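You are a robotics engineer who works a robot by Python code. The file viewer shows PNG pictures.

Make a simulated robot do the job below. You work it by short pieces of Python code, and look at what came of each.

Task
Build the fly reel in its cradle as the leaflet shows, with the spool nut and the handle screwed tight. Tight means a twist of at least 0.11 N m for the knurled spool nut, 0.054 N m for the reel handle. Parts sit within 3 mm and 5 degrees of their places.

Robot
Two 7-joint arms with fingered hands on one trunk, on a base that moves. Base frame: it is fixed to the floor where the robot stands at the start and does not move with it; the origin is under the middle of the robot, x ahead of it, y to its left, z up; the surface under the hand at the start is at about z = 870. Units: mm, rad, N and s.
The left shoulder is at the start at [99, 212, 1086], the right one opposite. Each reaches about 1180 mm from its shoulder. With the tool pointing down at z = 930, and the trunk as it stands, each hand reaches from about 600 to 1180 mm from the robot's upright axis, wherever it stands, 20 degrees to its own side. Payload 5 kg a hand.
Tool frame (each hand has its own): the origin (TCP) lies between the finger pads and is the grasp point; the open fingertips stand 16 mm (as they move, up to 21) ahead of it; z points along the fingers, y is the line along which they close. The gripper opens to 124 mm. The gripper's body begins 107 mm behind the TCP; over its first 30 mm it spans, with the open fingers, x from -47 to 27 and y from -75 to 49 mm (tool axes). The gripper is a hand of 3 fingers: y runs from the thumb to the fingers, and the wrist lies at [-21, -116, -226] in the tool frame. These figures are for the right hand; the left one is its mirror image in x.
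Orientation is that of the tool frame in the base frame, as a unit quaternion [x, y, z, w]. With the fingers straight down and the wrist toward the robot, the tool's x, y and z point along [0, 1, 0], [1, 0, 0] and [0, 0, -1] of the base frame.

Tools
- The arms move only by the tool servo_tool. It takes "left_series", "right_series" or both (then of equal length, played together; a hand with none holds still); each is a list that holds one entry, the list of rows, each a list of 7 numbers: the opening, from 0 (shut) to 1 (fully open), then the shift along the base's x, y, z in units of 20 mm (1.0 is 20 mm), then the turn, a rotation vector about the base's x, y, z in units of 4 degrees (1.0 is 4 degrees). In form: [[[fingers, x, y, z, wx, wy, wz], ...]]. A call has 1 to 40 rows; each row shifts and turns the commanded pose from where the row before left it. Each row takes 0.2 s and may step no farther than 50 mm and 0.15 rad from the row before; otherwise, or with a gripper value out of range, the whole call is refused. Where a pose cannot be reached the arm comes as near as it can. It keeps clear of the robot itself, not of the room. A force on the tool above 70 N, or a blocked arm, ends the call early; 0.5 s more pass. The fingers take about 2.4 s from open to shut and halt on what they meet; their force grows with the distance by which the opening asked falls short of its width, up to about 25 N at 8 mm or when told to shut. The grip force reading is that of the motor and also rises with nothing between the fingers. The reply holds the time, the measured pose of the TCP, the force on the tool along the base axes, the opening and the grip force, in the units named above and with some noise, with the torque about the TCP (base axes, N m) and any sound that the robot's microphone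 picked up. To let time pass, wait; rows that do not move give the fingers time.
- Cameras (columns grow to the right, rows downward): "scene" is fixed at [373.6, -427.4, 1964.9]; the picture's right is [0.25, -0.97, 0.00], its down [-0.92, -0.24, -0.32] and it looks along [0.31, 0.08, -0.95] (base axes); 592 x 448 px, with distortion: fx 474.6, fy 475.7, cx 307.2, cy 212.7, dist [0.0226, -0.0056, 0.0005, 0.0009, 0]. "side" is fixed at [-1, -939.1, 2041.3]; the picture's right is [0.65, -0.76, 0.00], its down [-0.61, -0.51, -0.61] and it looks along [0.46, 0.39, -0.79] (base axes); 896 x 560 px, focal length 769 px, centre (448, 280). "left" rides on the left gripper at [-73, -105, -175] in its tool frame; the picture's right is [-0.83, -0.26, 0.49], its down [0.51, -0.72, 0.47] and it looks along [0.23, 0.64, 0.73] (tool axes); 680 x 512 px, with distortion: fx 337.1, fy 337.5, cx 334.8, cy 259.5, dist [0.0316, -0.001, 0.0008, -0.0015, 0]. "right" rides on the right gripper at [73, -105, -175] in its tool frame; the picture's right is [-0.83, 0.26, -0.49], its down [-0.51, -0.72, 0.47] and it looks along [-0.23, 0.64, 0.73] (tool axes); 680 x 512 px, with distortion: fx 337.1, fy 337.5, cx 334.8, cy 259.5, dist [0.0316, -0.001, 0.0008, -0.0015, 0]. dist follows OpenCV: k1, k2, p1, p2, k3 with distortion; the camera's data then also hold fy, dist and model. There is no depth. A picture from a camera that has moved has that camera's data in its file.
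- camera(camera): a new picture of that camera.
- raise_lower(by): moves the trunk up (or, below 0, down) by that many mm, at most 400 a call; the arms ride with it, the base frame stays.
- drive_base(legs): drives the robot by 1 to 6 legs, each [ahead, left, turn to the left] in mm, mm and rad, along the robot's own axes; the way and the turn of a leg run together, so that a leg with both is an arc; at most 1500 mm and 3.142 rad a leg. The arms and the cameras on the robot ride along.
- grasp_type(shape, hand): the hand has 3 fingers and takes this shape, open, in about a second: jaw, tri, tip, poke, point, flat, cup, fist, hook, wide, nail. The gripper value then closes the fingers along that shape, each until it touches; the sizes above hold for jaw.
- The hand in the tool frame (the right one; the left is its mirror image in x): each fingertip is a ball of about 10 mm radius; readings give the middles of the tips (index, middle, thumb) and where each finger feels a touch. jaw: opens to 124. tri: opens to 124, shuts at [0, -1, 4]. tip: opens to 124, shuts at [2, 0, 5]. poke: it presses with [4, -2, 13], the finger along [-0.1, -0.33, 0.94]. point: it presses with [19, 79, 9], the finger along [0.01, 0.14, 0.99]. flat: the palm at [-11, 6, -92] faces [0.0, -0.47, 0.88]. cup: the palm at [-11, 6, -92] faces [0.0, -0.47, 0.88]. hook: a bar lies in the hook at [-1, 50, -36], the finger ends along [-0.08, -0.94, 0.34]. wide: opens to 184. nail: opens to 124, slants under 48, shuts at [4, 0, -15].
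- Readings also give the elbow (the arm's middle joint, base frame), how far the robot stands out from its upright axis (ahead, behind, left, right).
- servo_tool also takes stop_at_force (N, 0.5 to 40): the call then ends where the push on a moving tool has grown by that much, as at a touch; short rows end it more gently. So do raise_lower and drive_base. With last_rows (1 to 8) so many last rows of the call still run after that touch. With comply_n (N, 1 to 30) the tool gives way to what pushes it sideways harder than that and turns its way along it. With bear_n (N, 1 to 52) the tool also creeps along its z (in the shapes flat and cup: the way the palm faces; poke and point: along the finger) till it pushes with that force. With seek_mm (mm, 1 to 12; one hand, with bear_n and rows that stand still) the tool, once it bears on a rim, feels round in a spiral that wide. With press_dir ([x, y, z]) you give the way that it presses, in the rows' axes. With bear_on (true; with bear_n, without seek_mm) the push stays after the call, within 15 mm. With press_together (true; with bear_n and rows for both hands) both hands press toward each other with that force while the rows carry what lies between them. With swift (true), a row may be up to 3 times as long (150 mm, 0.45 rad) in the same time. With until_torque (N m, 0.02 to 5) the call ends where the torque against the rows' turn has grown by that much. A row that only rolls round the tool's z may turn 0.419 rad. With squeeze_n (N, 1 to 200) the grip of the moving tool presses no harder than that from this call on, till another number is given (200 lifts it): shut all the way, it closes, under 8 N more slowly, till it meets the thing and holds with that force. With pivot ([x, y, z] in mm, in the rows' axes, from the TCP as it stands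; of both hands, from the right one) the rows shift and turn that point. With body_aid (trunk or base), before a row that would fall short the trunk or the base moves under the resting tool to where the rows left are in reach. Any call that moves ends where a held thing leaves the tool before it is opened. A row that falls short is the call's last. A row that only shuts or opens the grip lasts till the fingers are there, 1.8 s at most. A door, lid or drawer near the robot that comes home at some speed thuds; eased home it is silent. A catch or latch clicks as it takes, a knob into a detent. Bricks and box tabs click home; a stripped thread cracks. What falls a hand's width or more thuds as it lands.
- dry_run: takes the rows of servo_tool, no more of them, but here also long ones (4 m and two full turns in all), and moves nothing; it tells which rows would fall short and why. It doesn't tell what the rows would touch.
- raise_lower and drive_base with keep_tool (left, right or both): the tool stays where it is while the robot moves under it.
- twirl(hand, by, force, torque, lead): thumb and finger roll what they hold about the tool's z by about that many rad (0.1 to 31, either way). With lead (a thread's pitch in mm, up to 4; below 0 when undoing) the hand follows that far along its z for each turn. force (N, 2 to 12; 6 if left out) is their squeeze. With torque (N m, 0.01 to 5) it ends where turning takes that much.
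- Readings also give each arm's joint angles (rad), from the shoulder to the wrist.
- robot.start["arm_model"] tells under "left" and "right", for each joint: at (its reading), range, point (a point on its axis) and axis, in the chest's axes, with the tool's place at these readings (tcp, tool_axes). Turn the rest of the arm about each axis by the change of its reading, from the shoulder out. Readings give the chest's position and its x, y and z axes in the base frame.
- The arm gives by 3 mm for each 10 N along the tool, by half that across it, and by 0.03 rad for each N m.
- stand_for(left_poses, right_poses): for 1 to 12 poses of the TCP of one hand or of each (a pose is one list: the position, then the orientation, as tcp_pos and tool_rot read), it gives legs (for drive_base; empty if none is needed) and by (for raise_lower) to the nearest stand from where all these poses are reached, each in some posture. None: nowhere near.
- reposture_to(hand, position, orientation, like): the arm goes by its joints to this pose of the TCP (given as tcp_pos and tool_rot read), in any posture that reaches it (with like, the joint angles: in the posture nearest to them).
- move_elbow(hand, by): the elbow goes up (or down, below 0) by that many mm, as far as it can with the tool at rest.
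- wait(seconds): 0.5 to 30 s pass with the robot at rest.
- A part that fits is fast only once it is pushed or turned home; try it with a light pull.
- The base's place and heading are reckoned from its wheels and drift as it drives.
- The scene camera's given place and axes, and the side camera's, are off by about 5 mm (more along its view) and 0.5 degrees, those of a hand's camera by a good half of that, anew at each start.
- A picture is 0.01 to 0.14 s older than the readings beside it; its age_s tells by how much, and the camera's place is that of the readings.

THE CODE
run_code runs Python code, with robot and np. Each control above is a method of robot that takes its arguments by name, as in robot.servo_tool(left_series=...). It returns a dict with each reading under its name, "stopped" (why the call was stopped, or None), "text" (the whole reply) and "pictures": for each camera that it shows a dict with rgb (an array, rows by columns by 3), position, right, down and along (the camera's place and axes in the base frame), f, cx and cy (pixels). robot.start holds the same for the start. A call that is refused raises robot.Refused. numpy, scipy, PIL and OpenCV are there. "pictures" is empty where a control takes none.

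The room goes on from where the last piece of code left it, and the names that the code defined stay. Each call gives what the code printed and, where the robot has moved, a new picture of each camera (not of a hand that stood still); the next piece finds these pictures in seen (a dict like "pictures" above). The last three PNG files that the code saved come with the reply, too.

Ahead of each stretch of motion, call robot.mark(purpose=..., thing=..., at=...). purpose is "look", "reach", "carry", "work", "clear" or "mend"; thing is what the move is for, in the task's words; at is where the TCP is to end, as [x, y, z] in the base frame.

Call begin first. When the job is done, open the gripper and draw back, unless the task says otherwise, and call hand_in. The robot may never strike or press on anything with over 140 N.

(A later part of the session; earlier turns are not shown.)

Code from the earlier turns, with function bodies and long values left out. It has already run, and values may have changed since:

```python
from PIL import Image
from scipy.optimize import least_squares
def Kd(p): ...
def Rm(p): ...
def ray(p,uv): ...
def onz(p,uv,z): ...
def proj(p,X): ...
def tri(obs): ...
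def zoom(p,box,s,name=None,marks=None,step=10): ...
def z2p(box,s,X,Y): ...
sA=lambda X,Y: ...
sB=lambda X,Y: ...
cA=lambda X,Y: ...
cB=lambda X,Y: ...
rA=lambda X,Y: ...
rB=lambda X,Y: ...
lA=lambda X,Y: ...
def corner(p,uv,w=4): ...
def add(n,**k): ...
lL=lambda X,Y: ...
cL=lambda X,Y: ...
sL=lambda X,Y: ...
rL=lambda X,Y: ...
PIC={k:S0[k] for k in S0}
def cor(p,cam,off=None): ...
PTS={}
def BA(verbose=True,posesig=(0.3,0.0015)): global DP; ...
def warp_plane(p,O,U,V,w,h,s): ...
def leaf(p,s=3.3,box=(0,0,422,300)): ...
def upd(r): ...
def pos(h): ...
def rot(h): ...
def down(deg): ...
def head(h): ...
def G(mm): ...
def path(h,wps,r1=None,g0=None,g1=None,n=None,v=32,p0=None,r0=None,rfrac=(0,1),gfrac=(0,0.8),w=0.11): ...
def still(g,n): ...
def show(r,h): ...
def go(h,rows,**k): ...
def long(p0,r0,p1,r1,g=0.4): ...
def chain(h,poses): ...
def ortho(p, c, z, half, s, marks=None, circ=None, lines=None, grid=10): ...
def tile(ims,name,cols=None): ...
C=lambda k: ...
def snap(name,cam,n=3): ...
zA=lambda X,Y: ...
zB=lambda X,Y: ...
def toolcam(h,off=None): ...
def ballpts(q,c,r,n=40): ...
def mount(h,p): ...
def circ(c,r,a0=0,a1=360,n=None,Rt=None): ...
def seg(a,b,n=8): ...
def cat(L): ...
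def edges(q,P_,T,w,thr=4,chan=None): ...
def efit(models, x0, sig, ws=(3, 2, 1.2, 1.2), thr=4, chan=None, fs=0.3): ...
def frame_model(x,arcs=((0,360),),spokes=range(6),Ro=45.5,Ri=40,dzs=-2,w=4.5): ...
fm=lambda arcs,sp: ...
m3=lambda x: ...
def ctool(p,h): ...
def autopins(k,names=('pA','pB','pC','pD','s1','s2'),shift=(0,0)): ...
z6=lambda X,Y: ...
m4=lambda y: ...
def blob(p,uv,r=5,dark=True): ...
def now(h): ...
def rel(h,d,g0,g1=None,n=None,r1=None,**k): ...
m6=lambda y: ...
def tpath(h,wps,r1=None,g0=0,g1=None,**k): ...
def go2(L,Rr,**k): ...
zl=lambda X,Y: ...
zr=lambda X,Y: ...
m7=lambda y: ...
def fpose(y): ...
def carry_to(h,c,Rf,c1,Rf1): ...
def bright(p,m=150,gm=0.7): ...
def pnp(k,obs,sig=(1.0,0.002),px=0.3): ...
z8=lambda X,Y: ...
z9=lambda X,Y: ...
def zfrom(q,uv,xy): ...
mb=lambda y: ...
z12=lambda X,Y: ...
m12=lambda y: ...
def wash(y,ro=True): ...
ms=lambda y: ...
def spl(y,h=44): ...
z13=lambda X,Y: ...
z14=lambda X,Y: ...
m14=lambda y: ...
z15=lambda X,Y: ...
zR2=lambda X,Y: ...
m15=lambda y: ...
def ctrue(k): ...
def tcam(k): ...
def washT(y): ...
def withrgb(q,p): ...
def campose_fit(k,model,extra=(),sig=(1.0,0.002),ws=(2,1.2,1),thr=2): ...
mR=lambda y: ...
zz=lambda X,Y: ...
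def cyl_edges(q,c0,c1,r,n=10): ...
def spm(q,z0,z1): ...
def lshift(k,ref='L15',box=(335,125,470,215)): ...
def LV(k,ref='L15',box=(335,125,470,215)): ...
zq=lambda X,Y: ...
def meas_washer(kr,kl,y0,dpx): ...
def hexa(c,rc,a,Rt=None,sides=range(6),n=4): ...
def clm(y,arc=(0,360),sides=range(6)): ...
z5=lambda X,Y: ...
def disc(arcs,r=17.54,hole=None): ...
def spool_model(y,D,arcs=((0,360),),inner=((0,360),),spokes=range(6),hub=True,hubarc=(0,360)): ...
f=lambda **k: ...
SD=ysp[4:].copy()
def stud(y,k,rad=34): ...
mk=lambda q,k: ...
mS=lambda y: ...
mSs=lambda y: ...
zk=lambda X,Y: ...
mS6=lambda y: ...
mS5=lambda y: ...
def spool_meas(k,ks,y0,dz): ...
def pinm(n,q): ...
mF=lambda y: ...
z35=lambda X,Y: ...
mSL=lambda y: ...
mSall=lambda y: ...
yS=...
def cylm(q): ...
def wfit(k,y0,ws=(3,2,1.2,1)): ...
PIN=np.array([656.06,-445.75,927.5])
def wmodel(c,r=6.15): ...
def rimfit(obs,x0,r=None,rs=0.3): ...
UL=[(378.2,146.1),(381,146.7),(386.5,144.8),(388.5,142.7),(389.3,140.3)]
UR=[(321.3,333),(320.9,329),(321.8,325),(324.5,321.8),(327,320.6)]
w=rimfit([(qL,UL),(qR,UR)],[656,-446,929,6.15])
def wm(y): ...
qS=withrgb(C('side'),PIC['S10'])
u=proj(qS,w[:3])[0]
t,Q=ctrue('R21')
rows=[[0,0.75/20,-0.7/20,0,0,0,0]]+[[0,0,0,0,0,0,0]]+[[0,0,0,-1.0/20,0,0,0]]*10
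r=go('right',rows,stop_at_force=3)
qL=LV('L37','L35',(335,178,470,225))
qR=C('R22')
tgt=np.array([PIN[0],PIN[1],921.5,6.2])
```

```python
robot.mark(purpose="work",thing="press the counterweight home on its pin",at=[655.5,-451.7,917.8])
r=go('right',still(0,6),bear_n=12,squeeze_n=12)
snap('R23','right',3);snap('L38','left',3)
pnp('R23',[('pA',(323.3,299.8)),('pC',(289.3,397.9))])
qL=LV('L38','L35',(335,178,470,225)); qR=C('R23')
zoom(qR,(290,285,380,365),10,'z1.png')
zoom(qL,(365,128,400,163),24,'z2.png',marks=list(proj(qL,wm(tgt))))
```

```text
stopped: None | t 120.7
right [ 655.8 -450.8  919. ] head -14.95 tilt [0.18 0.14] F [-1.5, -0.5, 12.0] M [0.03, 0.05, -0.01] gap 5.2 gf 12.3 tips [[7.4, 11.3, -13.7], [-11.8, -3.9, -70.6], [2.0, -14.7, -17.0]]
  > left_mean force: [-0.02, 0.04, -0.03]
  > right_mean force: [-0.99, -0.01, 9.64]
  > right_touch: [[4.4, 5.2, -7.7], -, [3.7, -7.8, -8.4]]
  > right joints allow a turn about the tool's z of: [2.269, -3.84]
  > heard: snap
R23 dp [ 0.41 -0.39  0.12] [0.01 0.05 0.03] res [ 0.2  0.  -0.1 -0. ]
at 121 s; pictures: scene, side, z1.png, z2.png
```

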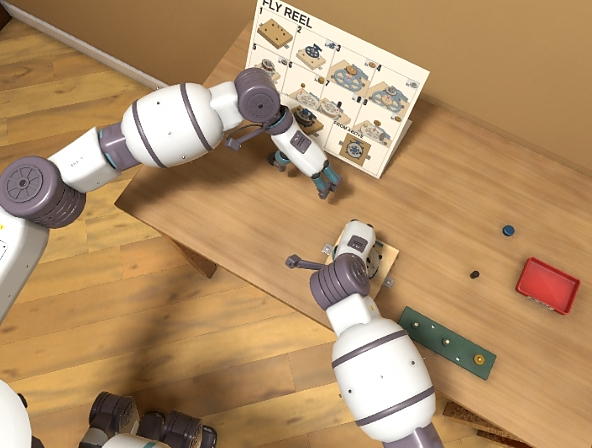

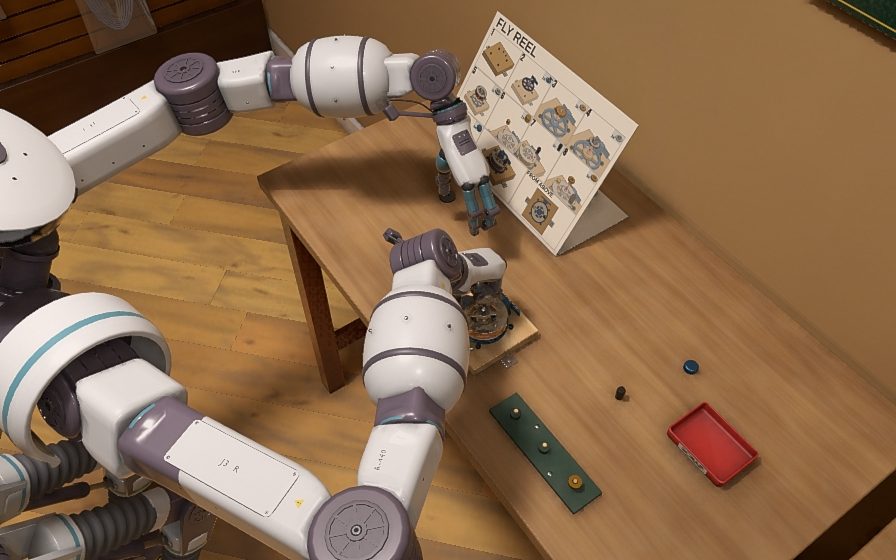

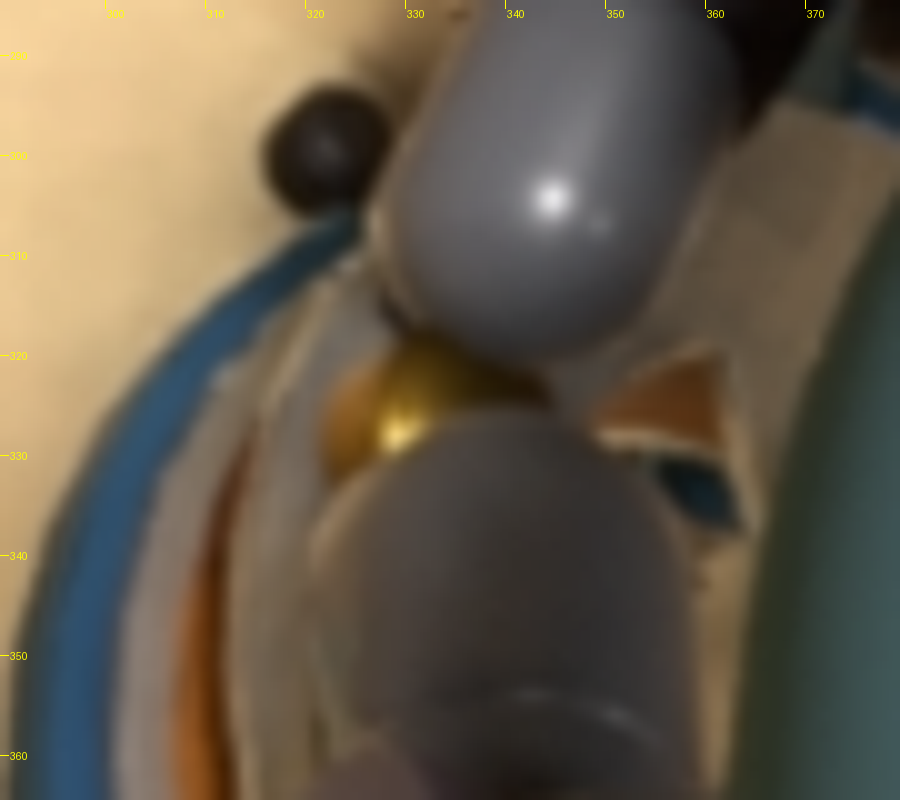

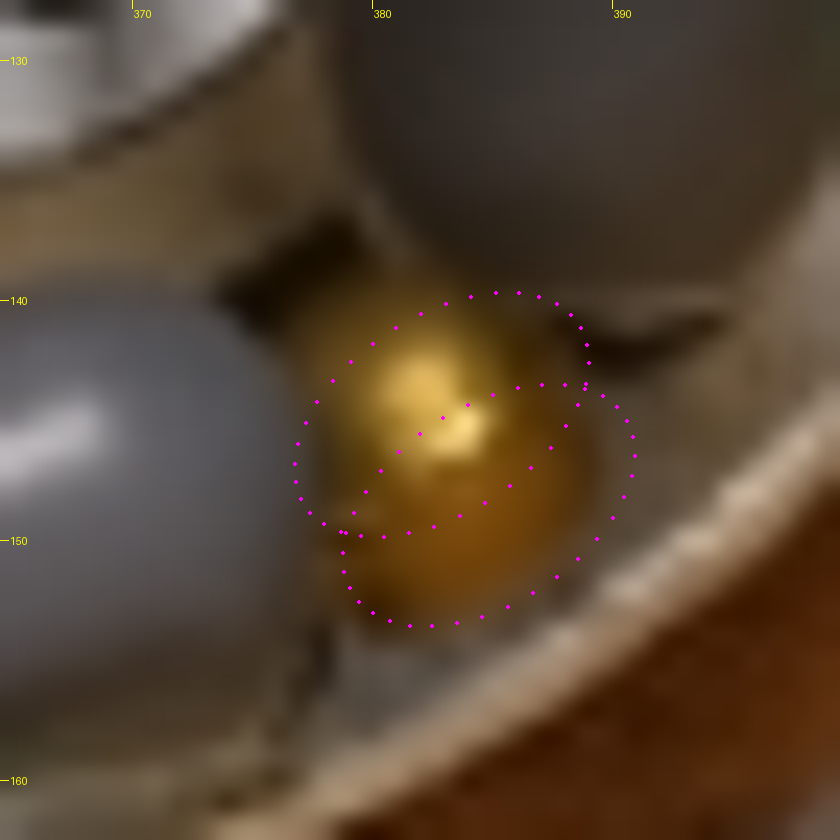

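```python
for k in PIC:
    if k[0] in 'LR' and k[1:].isdigit():
        try:
            q=C(k); u=proj(q,PTS['htop'])[0]; d=np.linalg.norm(q['position']-PTS['htop'])
            if 0<u[0]<680 and 0<u[1]<512 and (PTS['htop']-q['position'])@q['along']>0: print(k,u.round(),round(d))
        except Exception as e: print(k,e)
```

```text
L1 [299.  17.] 844
L7 [591.  90.] 356
R1 [260. 192.] 344
L8 [589.  86.] 352
L9 [589.  73.] 345
L10 [589.  71.] 347
L11 [591.  72.] 347
L12 [557. 107.] 388
L13 [322. 125.] 409
L14 [318. 118.] 404
L15 [277.  97.] 601
R2 [276. 139.] 295
R3 [288. 117.] 281
L16 [277.  96.] 603
R4 [285. 118.] 285
R5 [270. 150.] 303
R6 [444. 244.] 458
L17 [277.  96.] 603
R7 [447. 241.] 452
L18 [277.  96.] 603
R8 [448. 244.] 455
L19 [277.  96.] 603
R9 [460. 234.] 447
L20 [277.  96.] 603
R10 [478. 222.] 434
L21 [277.  96.] 603
R11 [442. 247.] 461
L22 [277.  96.] 603
R12 [345. 159.] 339
L23 [277.  96.] 602
R13 [357. 148.] 332
L24 [277.  96.] 603
R14 [459. 253.] 455
L25 [277.  96.] 603
R15 [462. 254.] 454
L26 [277.  96.] 603
R16 [493. 236.] 433
L27 [277.  96.] 603
R17 [458. 257.] 458
R18 [207. 316.] 197
L28 [277.  96.] 602
L29 [250.  59.] 582
L30 [249.  58.] 582
L31 [341. 144.] 438
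L32 [344. 139.] 434
L33 [326. 115.] 413
L34 [326. 114.] 412
L35 [269. 110.] 606
R19 [257. 234.] 198
R20 [262. 226.] 191
R21 [560. 374.] 457
L36 [269. 109.] 606
R22 [566. 373.] 454
L37 [269. 109.] 606
R23 [568. 373.] 453
L38 [269. 109.] 606
at 121 s; pictures: none, as the robot has not moved
```

```python
ims=[]
for k in ('R18','R19','R20','R2'):
    u=proj(C(k),PTS['htop']-[0,0,12])[0]
    ims.append(zoom(bright(PIC[k],110),(u[0]-30,u[1]-30,u[0]+30,u[1]+30),8))
tile(ims,'z1.png',2)
best=[]
for k in PIC:
    if k[0] in 'LR' and k[1:].isdigit():
        q=C(k); P=PTS['Lh']; u=proj(q,P)[0]
        if 0<u[0]<680 and 0<u[1]<512 and (P-q['position'])@q['along']>0: best.append((round(np.linalg.norm(q['position']-P)),k,u.round()))
print(sorted(best,key=lambda x:x[0])[:10])
```

```text
[(293, 'L15', array([ 58., 457.])), (294, 'L16', array([ 60., 454.])), (294, 'L17', array([ 59., 454.])), (294, 'L18', array([ 60., 454.])), (294, 'L19', array([ 59., 454.])), (294, 'L20', array([ 59., 454.])), (294, 'L21', array([ 59., 454.])), (294, 'L22', array([ 59., 454.])), (294, 'L23', array([ 59., 455.])), (294, 'L24', array([ 59., 454.]))]
at 121 s; pictures: z1.png
```

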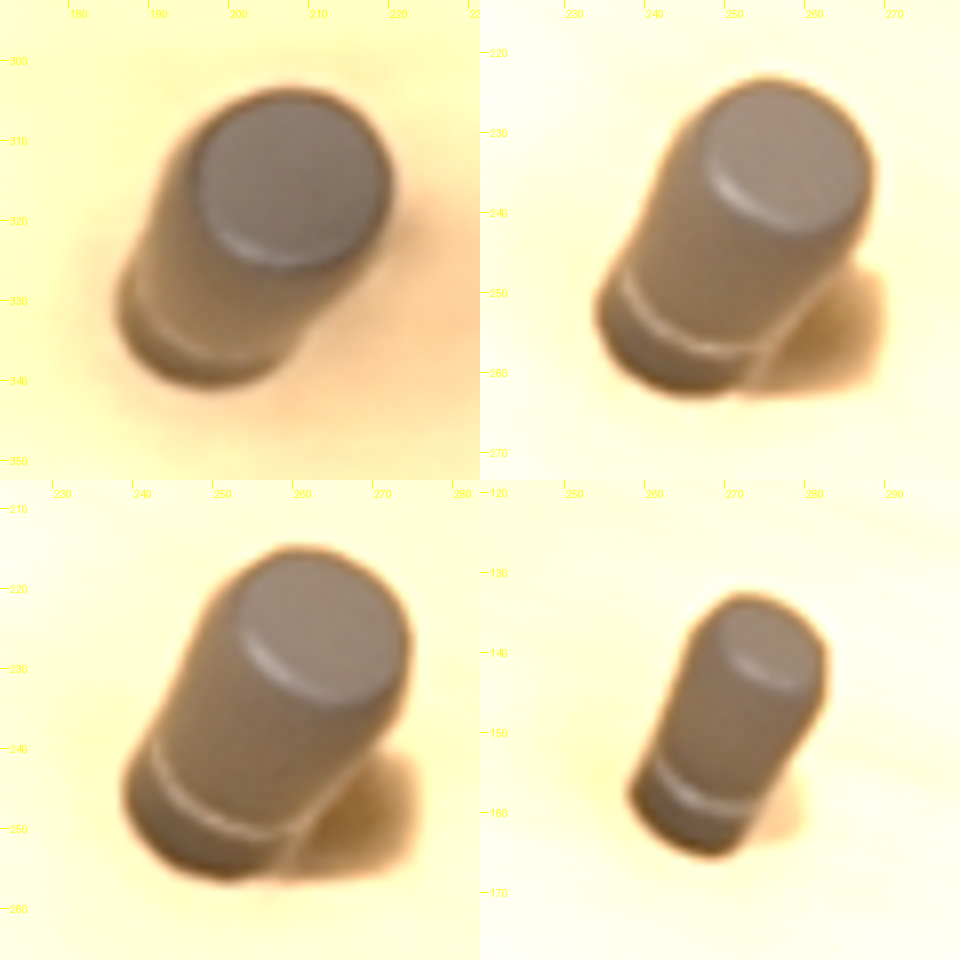

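```python
def rev_sil(q,c,prof,Rt=None,n=72):
    # convex-ish silhouette pts of solid of revolution
    P=np.vstack([circ([0,0,z],r,n=n)[0] for z,r in prof])
    if Rt is not None: P=Rt.apply(P)
    return proj(q,P+np.array(c))
def hfit(q):
    def fn(y):
        v=q['position']-np.r_[y[:2],880];a=np.degrees(np.arctan2(v[1],v[0]))
        return cat([circ([y[0],y[1],y[2]],y[3],a+125,a+235,n=12),circ([y[0],y[1],870.8],y[4],a-80,a+80,n=14)])
    return (q,fn)
for ks in (['R18'],['R19'],['R20'],['R18','R19','R20']):
    yh=efit([hfit(C(k)) for k in ks],[689,-744.6,896,6.3,6.5],[2,2,2,1,1])
ims=[]
prof=[(870.8,yh[4]),(875,yh[4]),(876,6),(884,7),(891,7.4),(yh[2],yh[3])]
for k in ('R18','R19','R20','R2'):
    u=proj(C(k),PTS['htop']-[0,0,12])[0]
    ims.append(zoom(PIC[k],(u[0]-30,u[1]-30,u[0]+30,u[1]+30),8,marks=list(rev_sil(C(k),[yh[0],yh[1],0],prof,n=24))))
tile(ims,'z1.png',2)
for k in ('L2','L3','L4','L5','L6','L7','L8','L9','L10','L11','L12','L13','L14'):
    q=C(k); P=PTS['Lh']; print(k,proj(q,P)[0].round(),round(np.linalg.norm(q['position']-P)))
a=leaf(C('L15'),s=3.3); 
(a if hasattr(a,'save') else Image.fromarray(a)).save('z2.png')
```

```text
fit [ 689.27 -745.28  895.92    6.52    6.88] +- [0.11 0.13 0.77 0.28 0.12] n 26 med|r| 0.03
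fit [ 689.91 -745.06  896.09    6.45    6.72] +- [0.24 0.12 0.57 0.35 0.2 ] n 26 med|r| 0.06
fit [ 690.59 -745.56  896.08    6.49    6.73] +- [0.23 0.11 0.52 0.33 0.18] n 26 med|r| 0.04
fit [ 689.44 -744.92  898.24    5.66    6.47] +- [0.15 0.08 0.33 0.22 0.07] n 78 med|r| 0.33
L2 [ 53. 150.] 552
L3 [ 52. 151.] 551
L4 [ 75. 169.] 548
L5 [ 50. 155.] 538
L6 [ 51. 156.] 538
L7 [106. 198.] 507
L8 [107. 208.] 509
L9 [ 97. 201.] 506
L10 [ 99. 199.] 507
L11 [100. 200.] 506
L12 [106. 235.] 507
L13 [-158.  484.] 508
L14 [-180.  484.] 507
at 121 s; pictures: z1.png, z2.png
```

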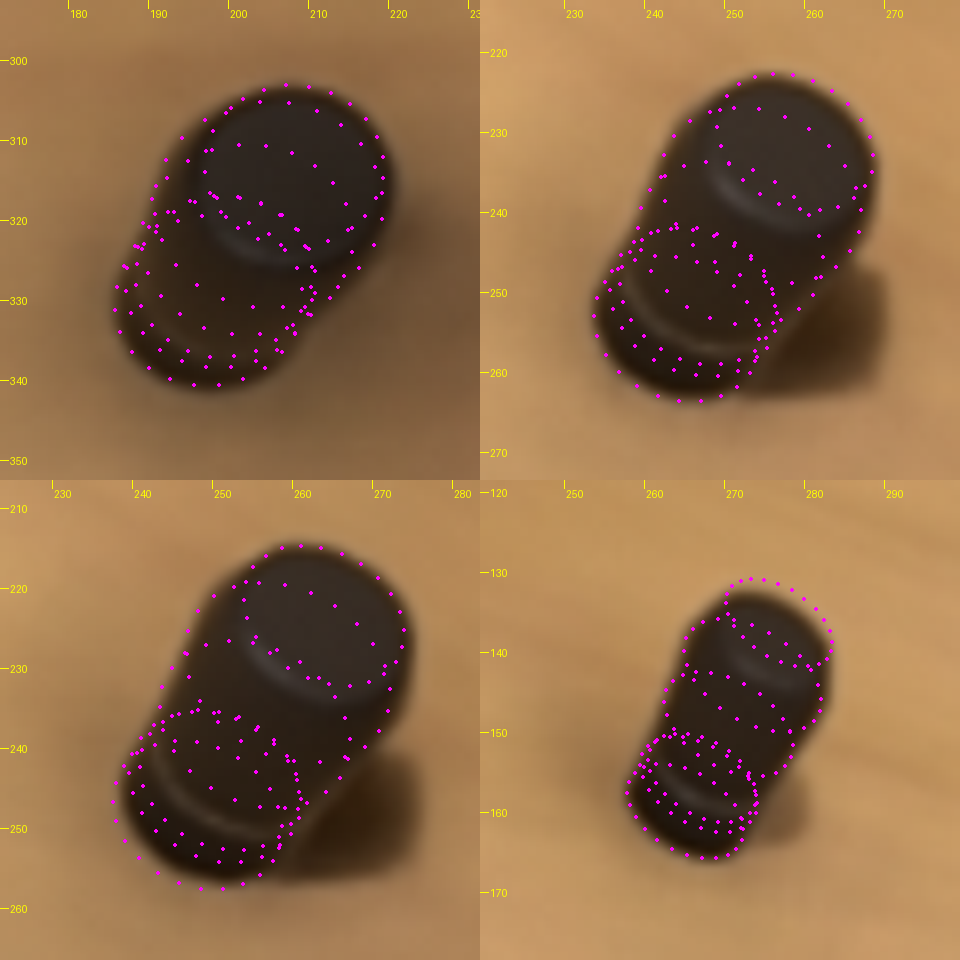

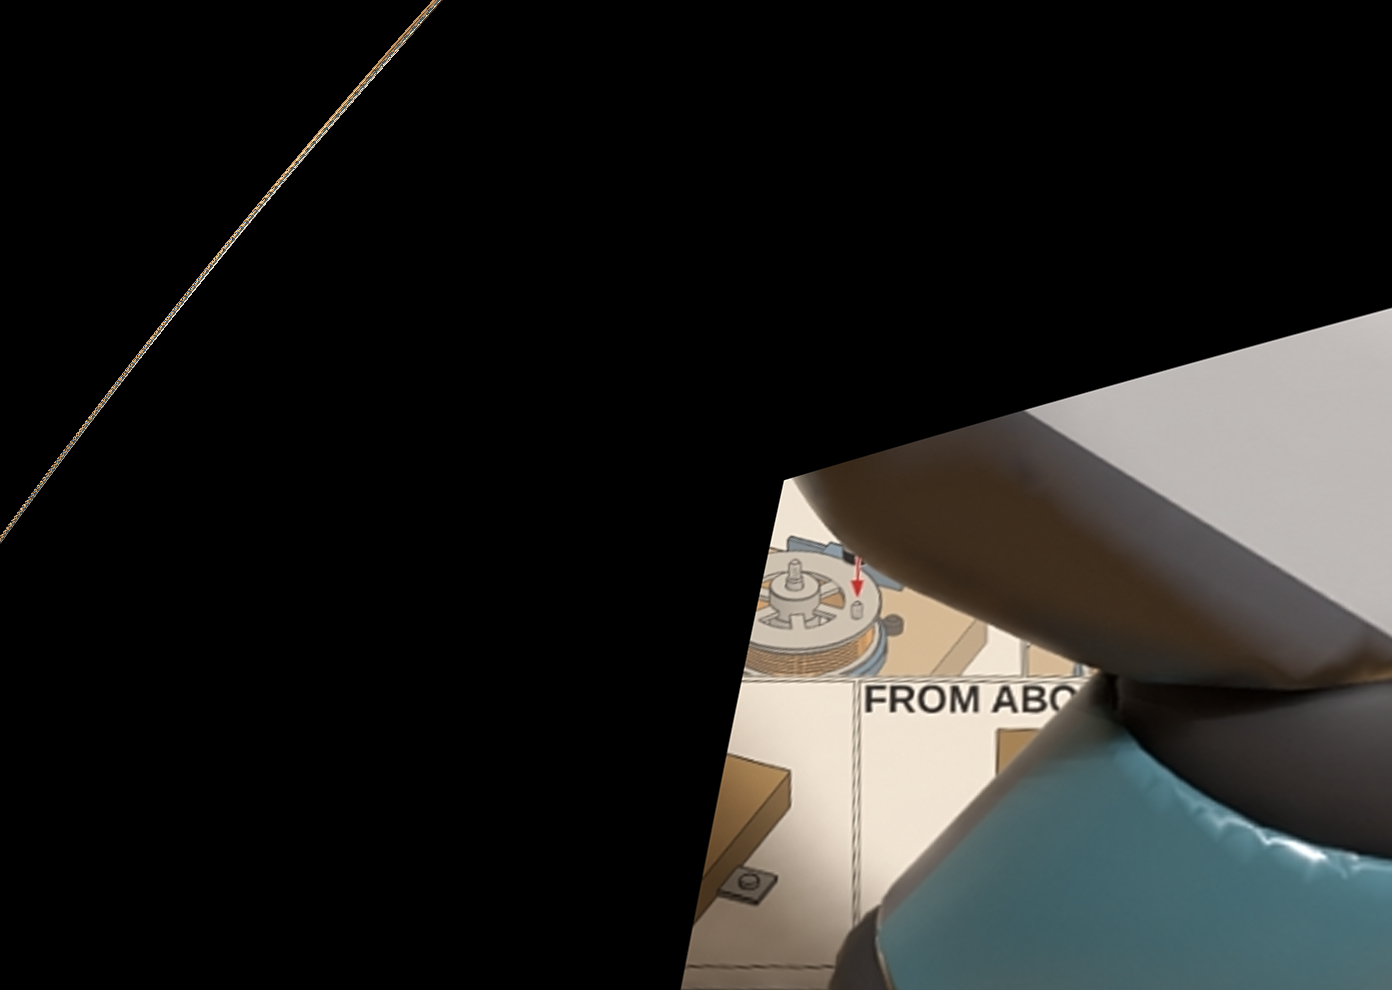

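```python
def toim(a): return a if hasattr(a,'save') else Image.fromarray(a)
ims=[]
for k in ('L7','L9','L12'):
    ims.append(np.array(toim(leaf(C(k),s=4,box=(105,100,422,300)))).astype(float))
toim(ims[0].astype(np.uint8)).save('z1.png')
toim(leaf(C('side'),s=4,box=(105,100,422,300))).save('z2.png')
toim(leaf(C('L2'),s=4,box=(105,100,422,300))).save('z3.png')
```

```text
at 121 s; pictures: z1.png, z2.png, z3.png
```

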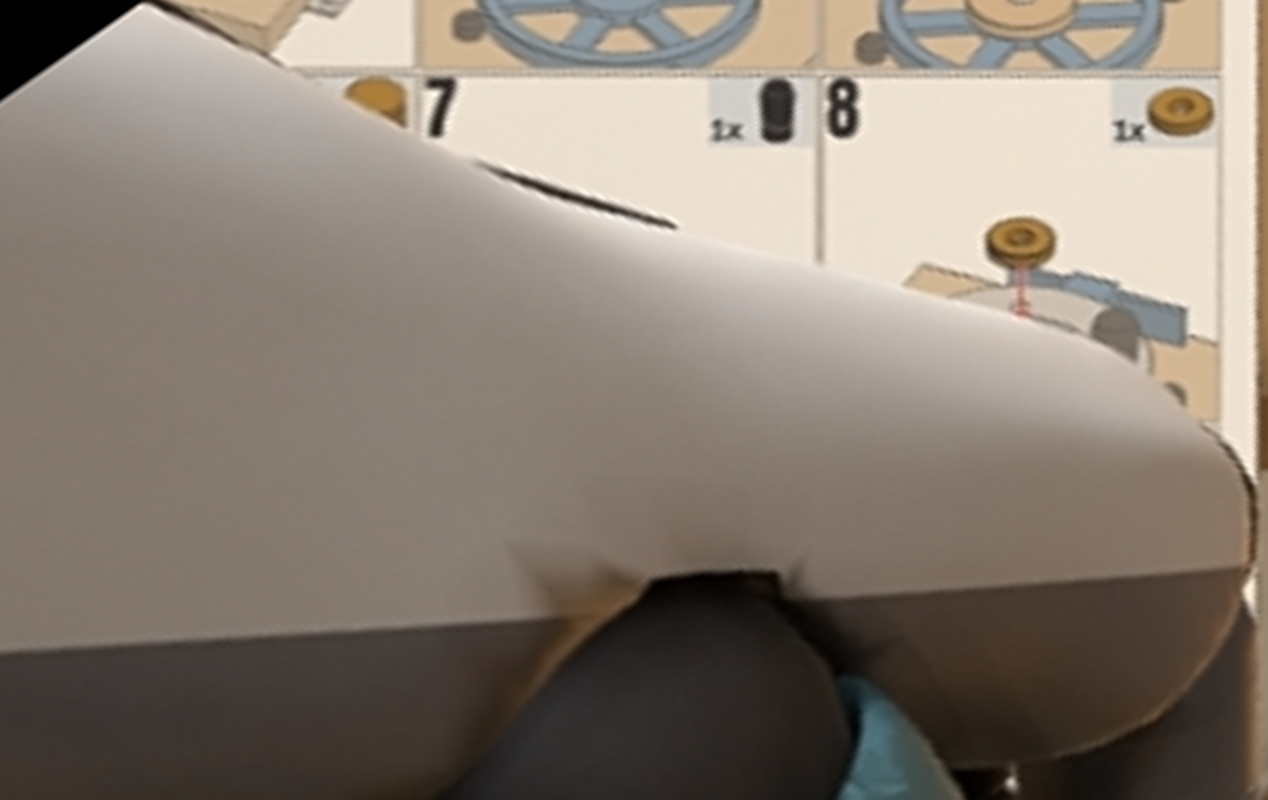

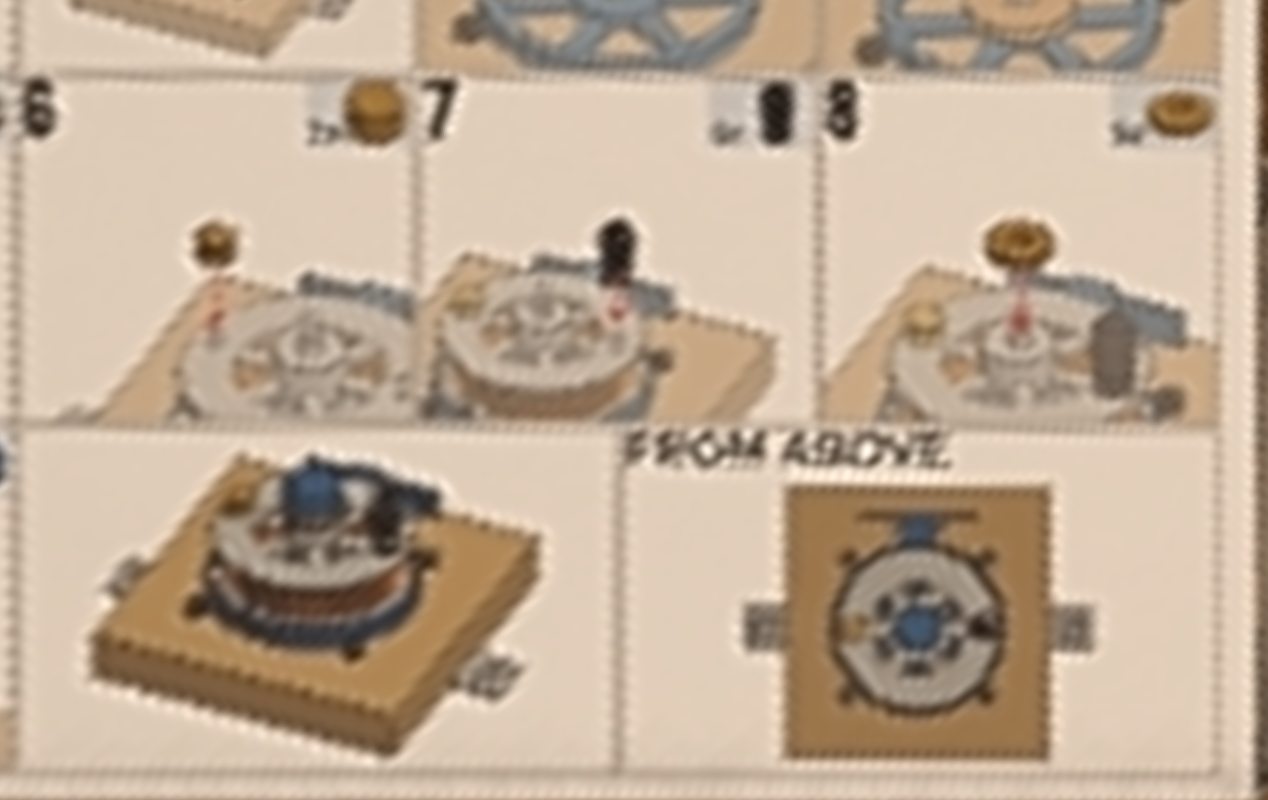

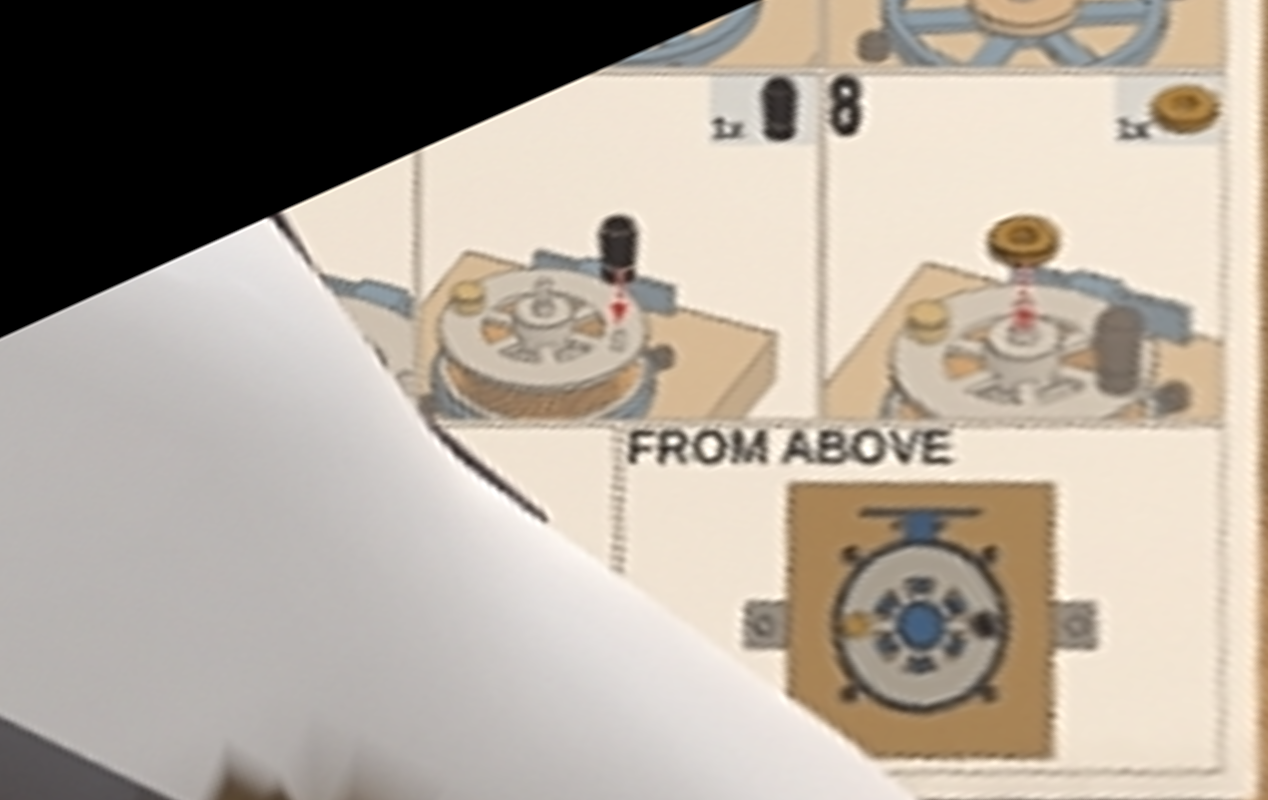

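```python
HB=np.array([689.6,-745.1,870.8])
robot.mark(purpose="clear",thing="counterweight",at=[655.8,-452,962])
t0,Q0=now('right')
Qh=down(-15)
hov=HB+[0,0,0]-Qh.apply([2,0,0]); hov[2]=935
rows=[[G(12),0,0,2/20,0,0,0],[G(17),0,0,1.5/20,0,0,0],[G(18),0,0,5/20,0,0,0],[G(18),0,-0.02,12/20,0,0,0],[G(18),0,-0.1,20/20,0,0,0]]
go('right',rows,squeeze_n=200)
robot.mark(purpose="reach",thing="reel handle",at=list(hov))
rows=tpath('right',[[660,-500,972],[680,-680,968],hov+[0,4,12],hov],Qh,G(18),G(100),gfrac=(0.25,1.0))
go('right',rows)
r=upd(robot.grasp_type(shape='tip',hand='right')); show(r,'right')
snap('R24','right',3);snap('L39','left',3);snap('S11','side',3)
zoom(PIC['L39'],(300,80,460,220),6,'z1.png')
```

```text
stopped: None | t 122.2
right [ 657.2 -453.5  953.1] head -14.95 tilt [0.11 0.23] F [-0.4, -0.3, -1.0] M [0.0, -0.02, 0.0] gap 20.0 gf 0.1 tips [[5.4, 20.2, -14.8], [-12.2, -4.2, -57.5], [2.8, -19.9, -16.6]]
  > right joints allow a turn about the tool's z of: [2.443, -3.665]
stopped: None | t 125.3
right [ 687.5 -748.9  933.9] head -14.86 tilt [0.09 0.07] F [0.6, -0.3, 0.4] M [-0.03, 0.01, 0.02] gap 83.7 gf 0.0 tips [[-0.5, 47.0, 4.5], [-12.0, -4.7, -56.8], [0.0, -51.3, 4.3]]
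  > right joints allow a turn about the tool's z of: [3.142, -2.094]
stopped: None | t 126.2
right [ 687.5 -748.8  934.1] head -14.86 tilt [ 0.16 -0.02] F [0.8, 0.8, 1.1] M [-0.01, -0.02, 0.0] gap 109.3 gf 0.0 tips [[0.3, 70.4, 3.1], [-12.0, -4.7, -56.8], [1.1, -71.8, 2.0]]
at 127 s; pictures: scene, right, side, z1.png
```

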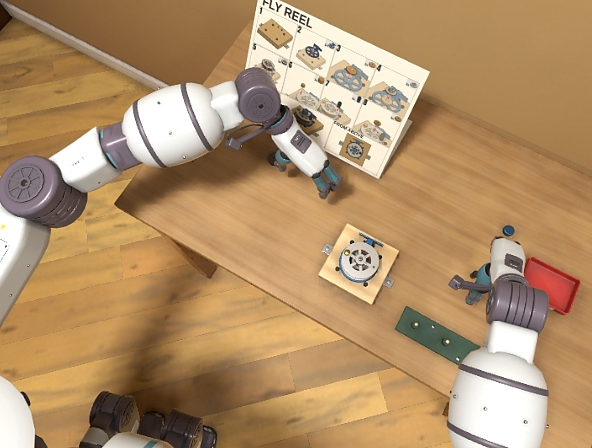

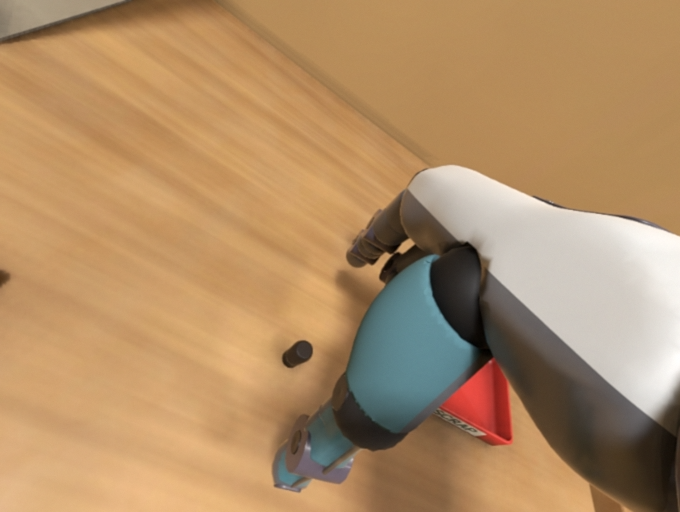

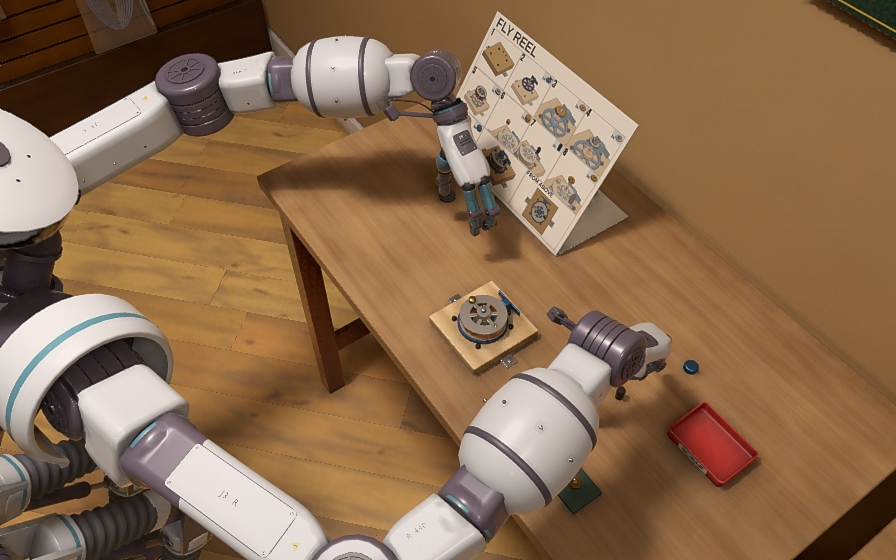

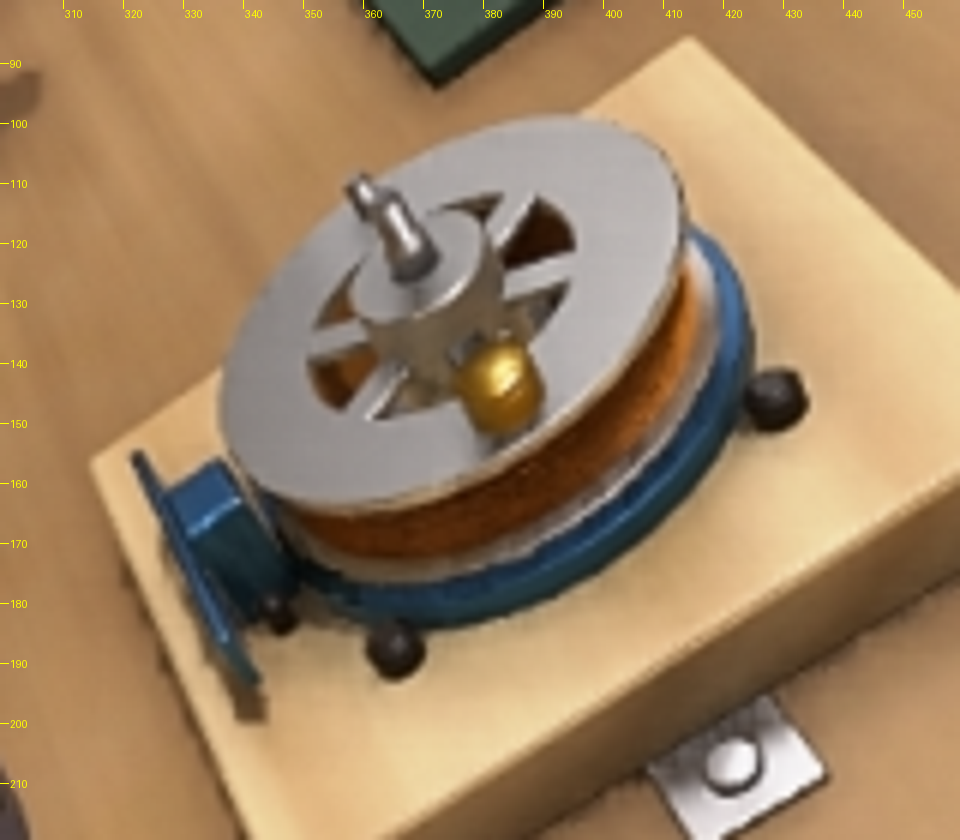

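```python
print(SD)
yh=efit([hfit(C('R24'))],[689,-744.6,896,6.5,6.75],[3,3,0.3,0.2,0.2])
t,Q=ctrue('R24'); print(t,Q.inv().apply(np.r_[yh[:2],870.8]-t), ctool(PIC['R24'],'right')[0])
u=proj(C('R24'),PTS['htop']-[0,0,12])[0]
prof=[(870.8,6.7),(875,6.7),(876,6),(884,7),(891,7.5),(896,6.4)]
zoom(PIC['R24'],(u[0]-30,u[1]-30,u[0]+30,u[1]+30),12,'z1.png',marks=list(rev_sil(C('R24'),[yh[0],yh[1],0],prof,n=24)))
```

```text
[42.38 24.68  8.81 12.12  4.26  3.42]
fit [ 690.98 -744.38  895.94    6.44    6.71] +- [0.12 0.13 0.27 0.15 0.11] n 26 med|r| 0.03
[ 690.19 -747.41  934.53] [ 3.15  0.04 63.73] [ 690.19 -747.41  934.53]
at 127 s; pictures: z1.png
```

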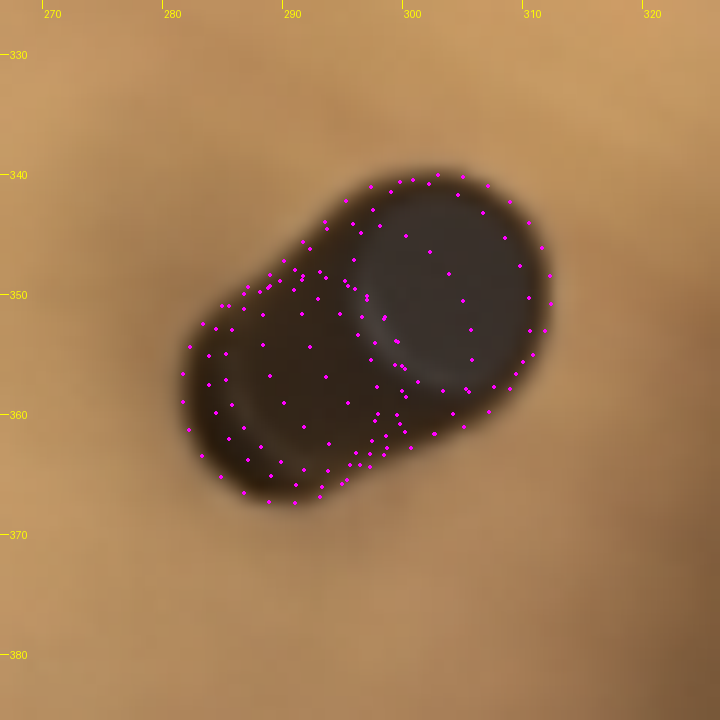

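```python
robot.mark(purpose="reach",thing="reel handle",at=[689.0,-747,896])
d=Q.apply([3.15-2.3,0.04,63.73-25.0])
rows=path('right',[d],None,G(124),G(24),n=10,p0=[0,0,0],gfrac=(0,0.9))+still(G(24),1)
r=go('right',rows)
snap('R25','right',3)
yh=efit([hfit(C('R25'))],[690.5,-744.6,896,6.45,6.75],[3,3,0.3,0.2,0.2])
t,Q=ctrue('R25'); print(t,Q.inv().apply(np.r_[yh[:2],870.8]-t))
u=proj(C('R25'),PTS['htop']-[0,0,12])[0]
zoom(PIC['R25'],(u[0]-50,u[1]-50,u[0]+50,u[1]+50),9,'z1.png',marks=list(rev_sil(C('R25'),[yh[0],yh[1],0],prof,n=24)))
```

```text
stopped: None | t 129.2
right [ 690.3 -746.8  894.2] head -14.86 tilt [ 0.16 -0.02] F [0.1, -0.2, 0.1] M [0.02, -0.04, 0.04] gap 25.0 gf 0.1 tips [[1.9, 21.1, 4.7], [-12.6, -4.0, -56.4], [-0.1, -21.8, 2.8]]
  > right joints allow a turn about the tool's z of: [3.142, -2.269]
fit [ 690.41 -744.99  896.      6.5     6.63] +- [0.13 0.2  0.25 0.17 0.17] n 23 med|r| 0.05
[ 689.53 -746.8   895.5 ] [ 1.95  0.39 24.7 ]
at 129 s; pictures: scene, right, side, z1.png
```

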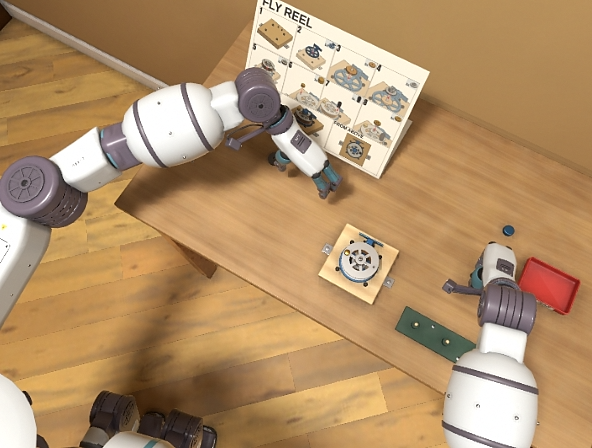

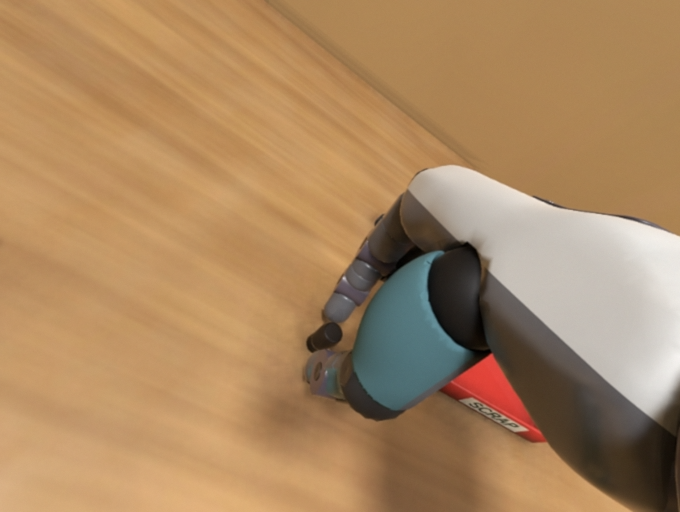

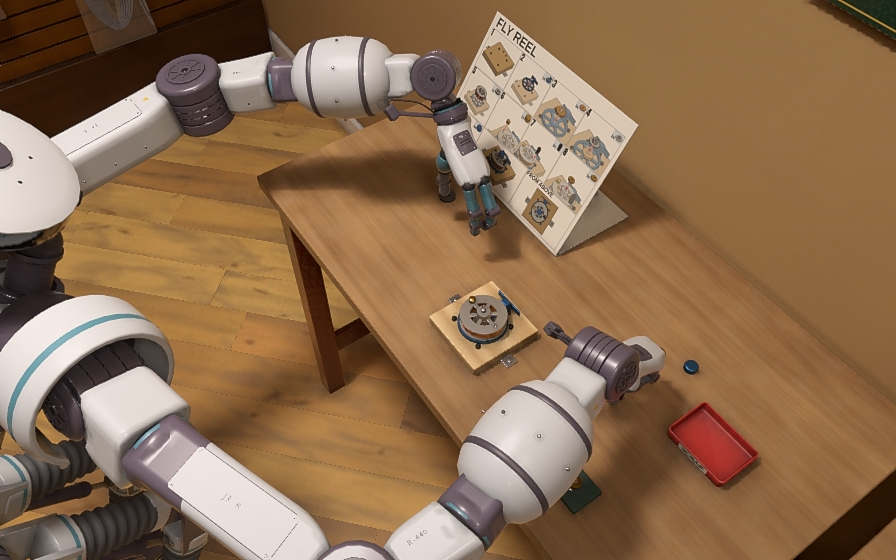

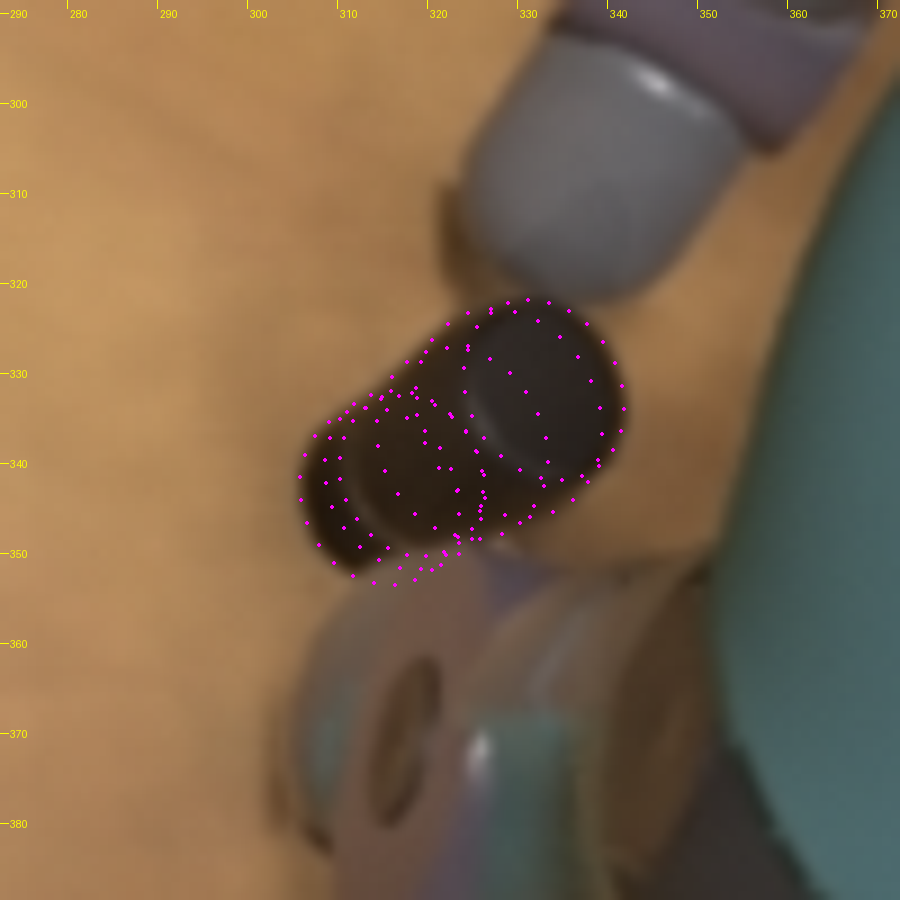

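```python
d=Q.apply([0.6,0.5,0])
r=go('right',[[G(20)]+list(d/20)+[0,0,0]]+still(0,2),squeeze_n=8)
snap('R26','right',3)
t,Q=ctrue('R26'); print(t)
zoom(PIC['R26'],(u[0]-50,u[1]-50,u[0]+50,u[1]+50),9,'z1.png',marks=list(rev_sil(C('R26'),[yh[0],yh[1],0],prof,n=24)))
# spool now
qL=LV('L39','L35',(335,178,470,225)); qS=withrgb(C('side'),PIC['S11'])
yS2=efit([(qL,mSL),(qS,mSall)],yS,[1,1,0.5,4,0.5,0.5])
def smarks(q,y):
    s1=stud(y,1);s0=stud(y,0)
    return list(proj(q,np.vstack([spool_model(list(y[:6]),SD)[0],circ(s1,2.5,n=10)[0],circ(s1+[0,0,9],2.5,n=10)[0],circ(s0,6.2,n=16)[0]])))
zoom(qL,(330,90,420,175),11,'z2.png',marks=smarks(qL,yS2))
zoom(qS,(450,285,520,350),13,'z3.png',marks=smarks(qS,yS2))
```

```text
stopped: None | t 131.4
right [ 690.6 -747.8  894.8] head -14.86 tilt [ 0.16 -0.02] F [-0.5, 0.3, 0.3] M [-0.01, 0.0, 0.01] gap 12.4 gf 8.0 tips [[2.7, 14.1, 5.5], [-13.0, -3.9, -65.7], [0.1, -17.5, 2.5]]
  > left_mean force: [-0.01, -0.29, -0.04]
  > right_mean force: [0.29, -0.11, -0.06]
  > right_touch: [[2.3, 7.1, 4.4], -, [0.8, -7.5, 2.9]]
  > right joints allow a turn about the tool's z of: [3.142, -2.269]
[ 690.25 -746.74  896.2 ]
fit [ 647.68 -479.41  921.76   74.8    -0.31    0.36] +- [0.06 0.08 0.07 0.29 0.14 0.17] n 297 med|r| 0.22
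at 131 s; pictures: scene, right, side, z1.png, z2.png, z3.png
```

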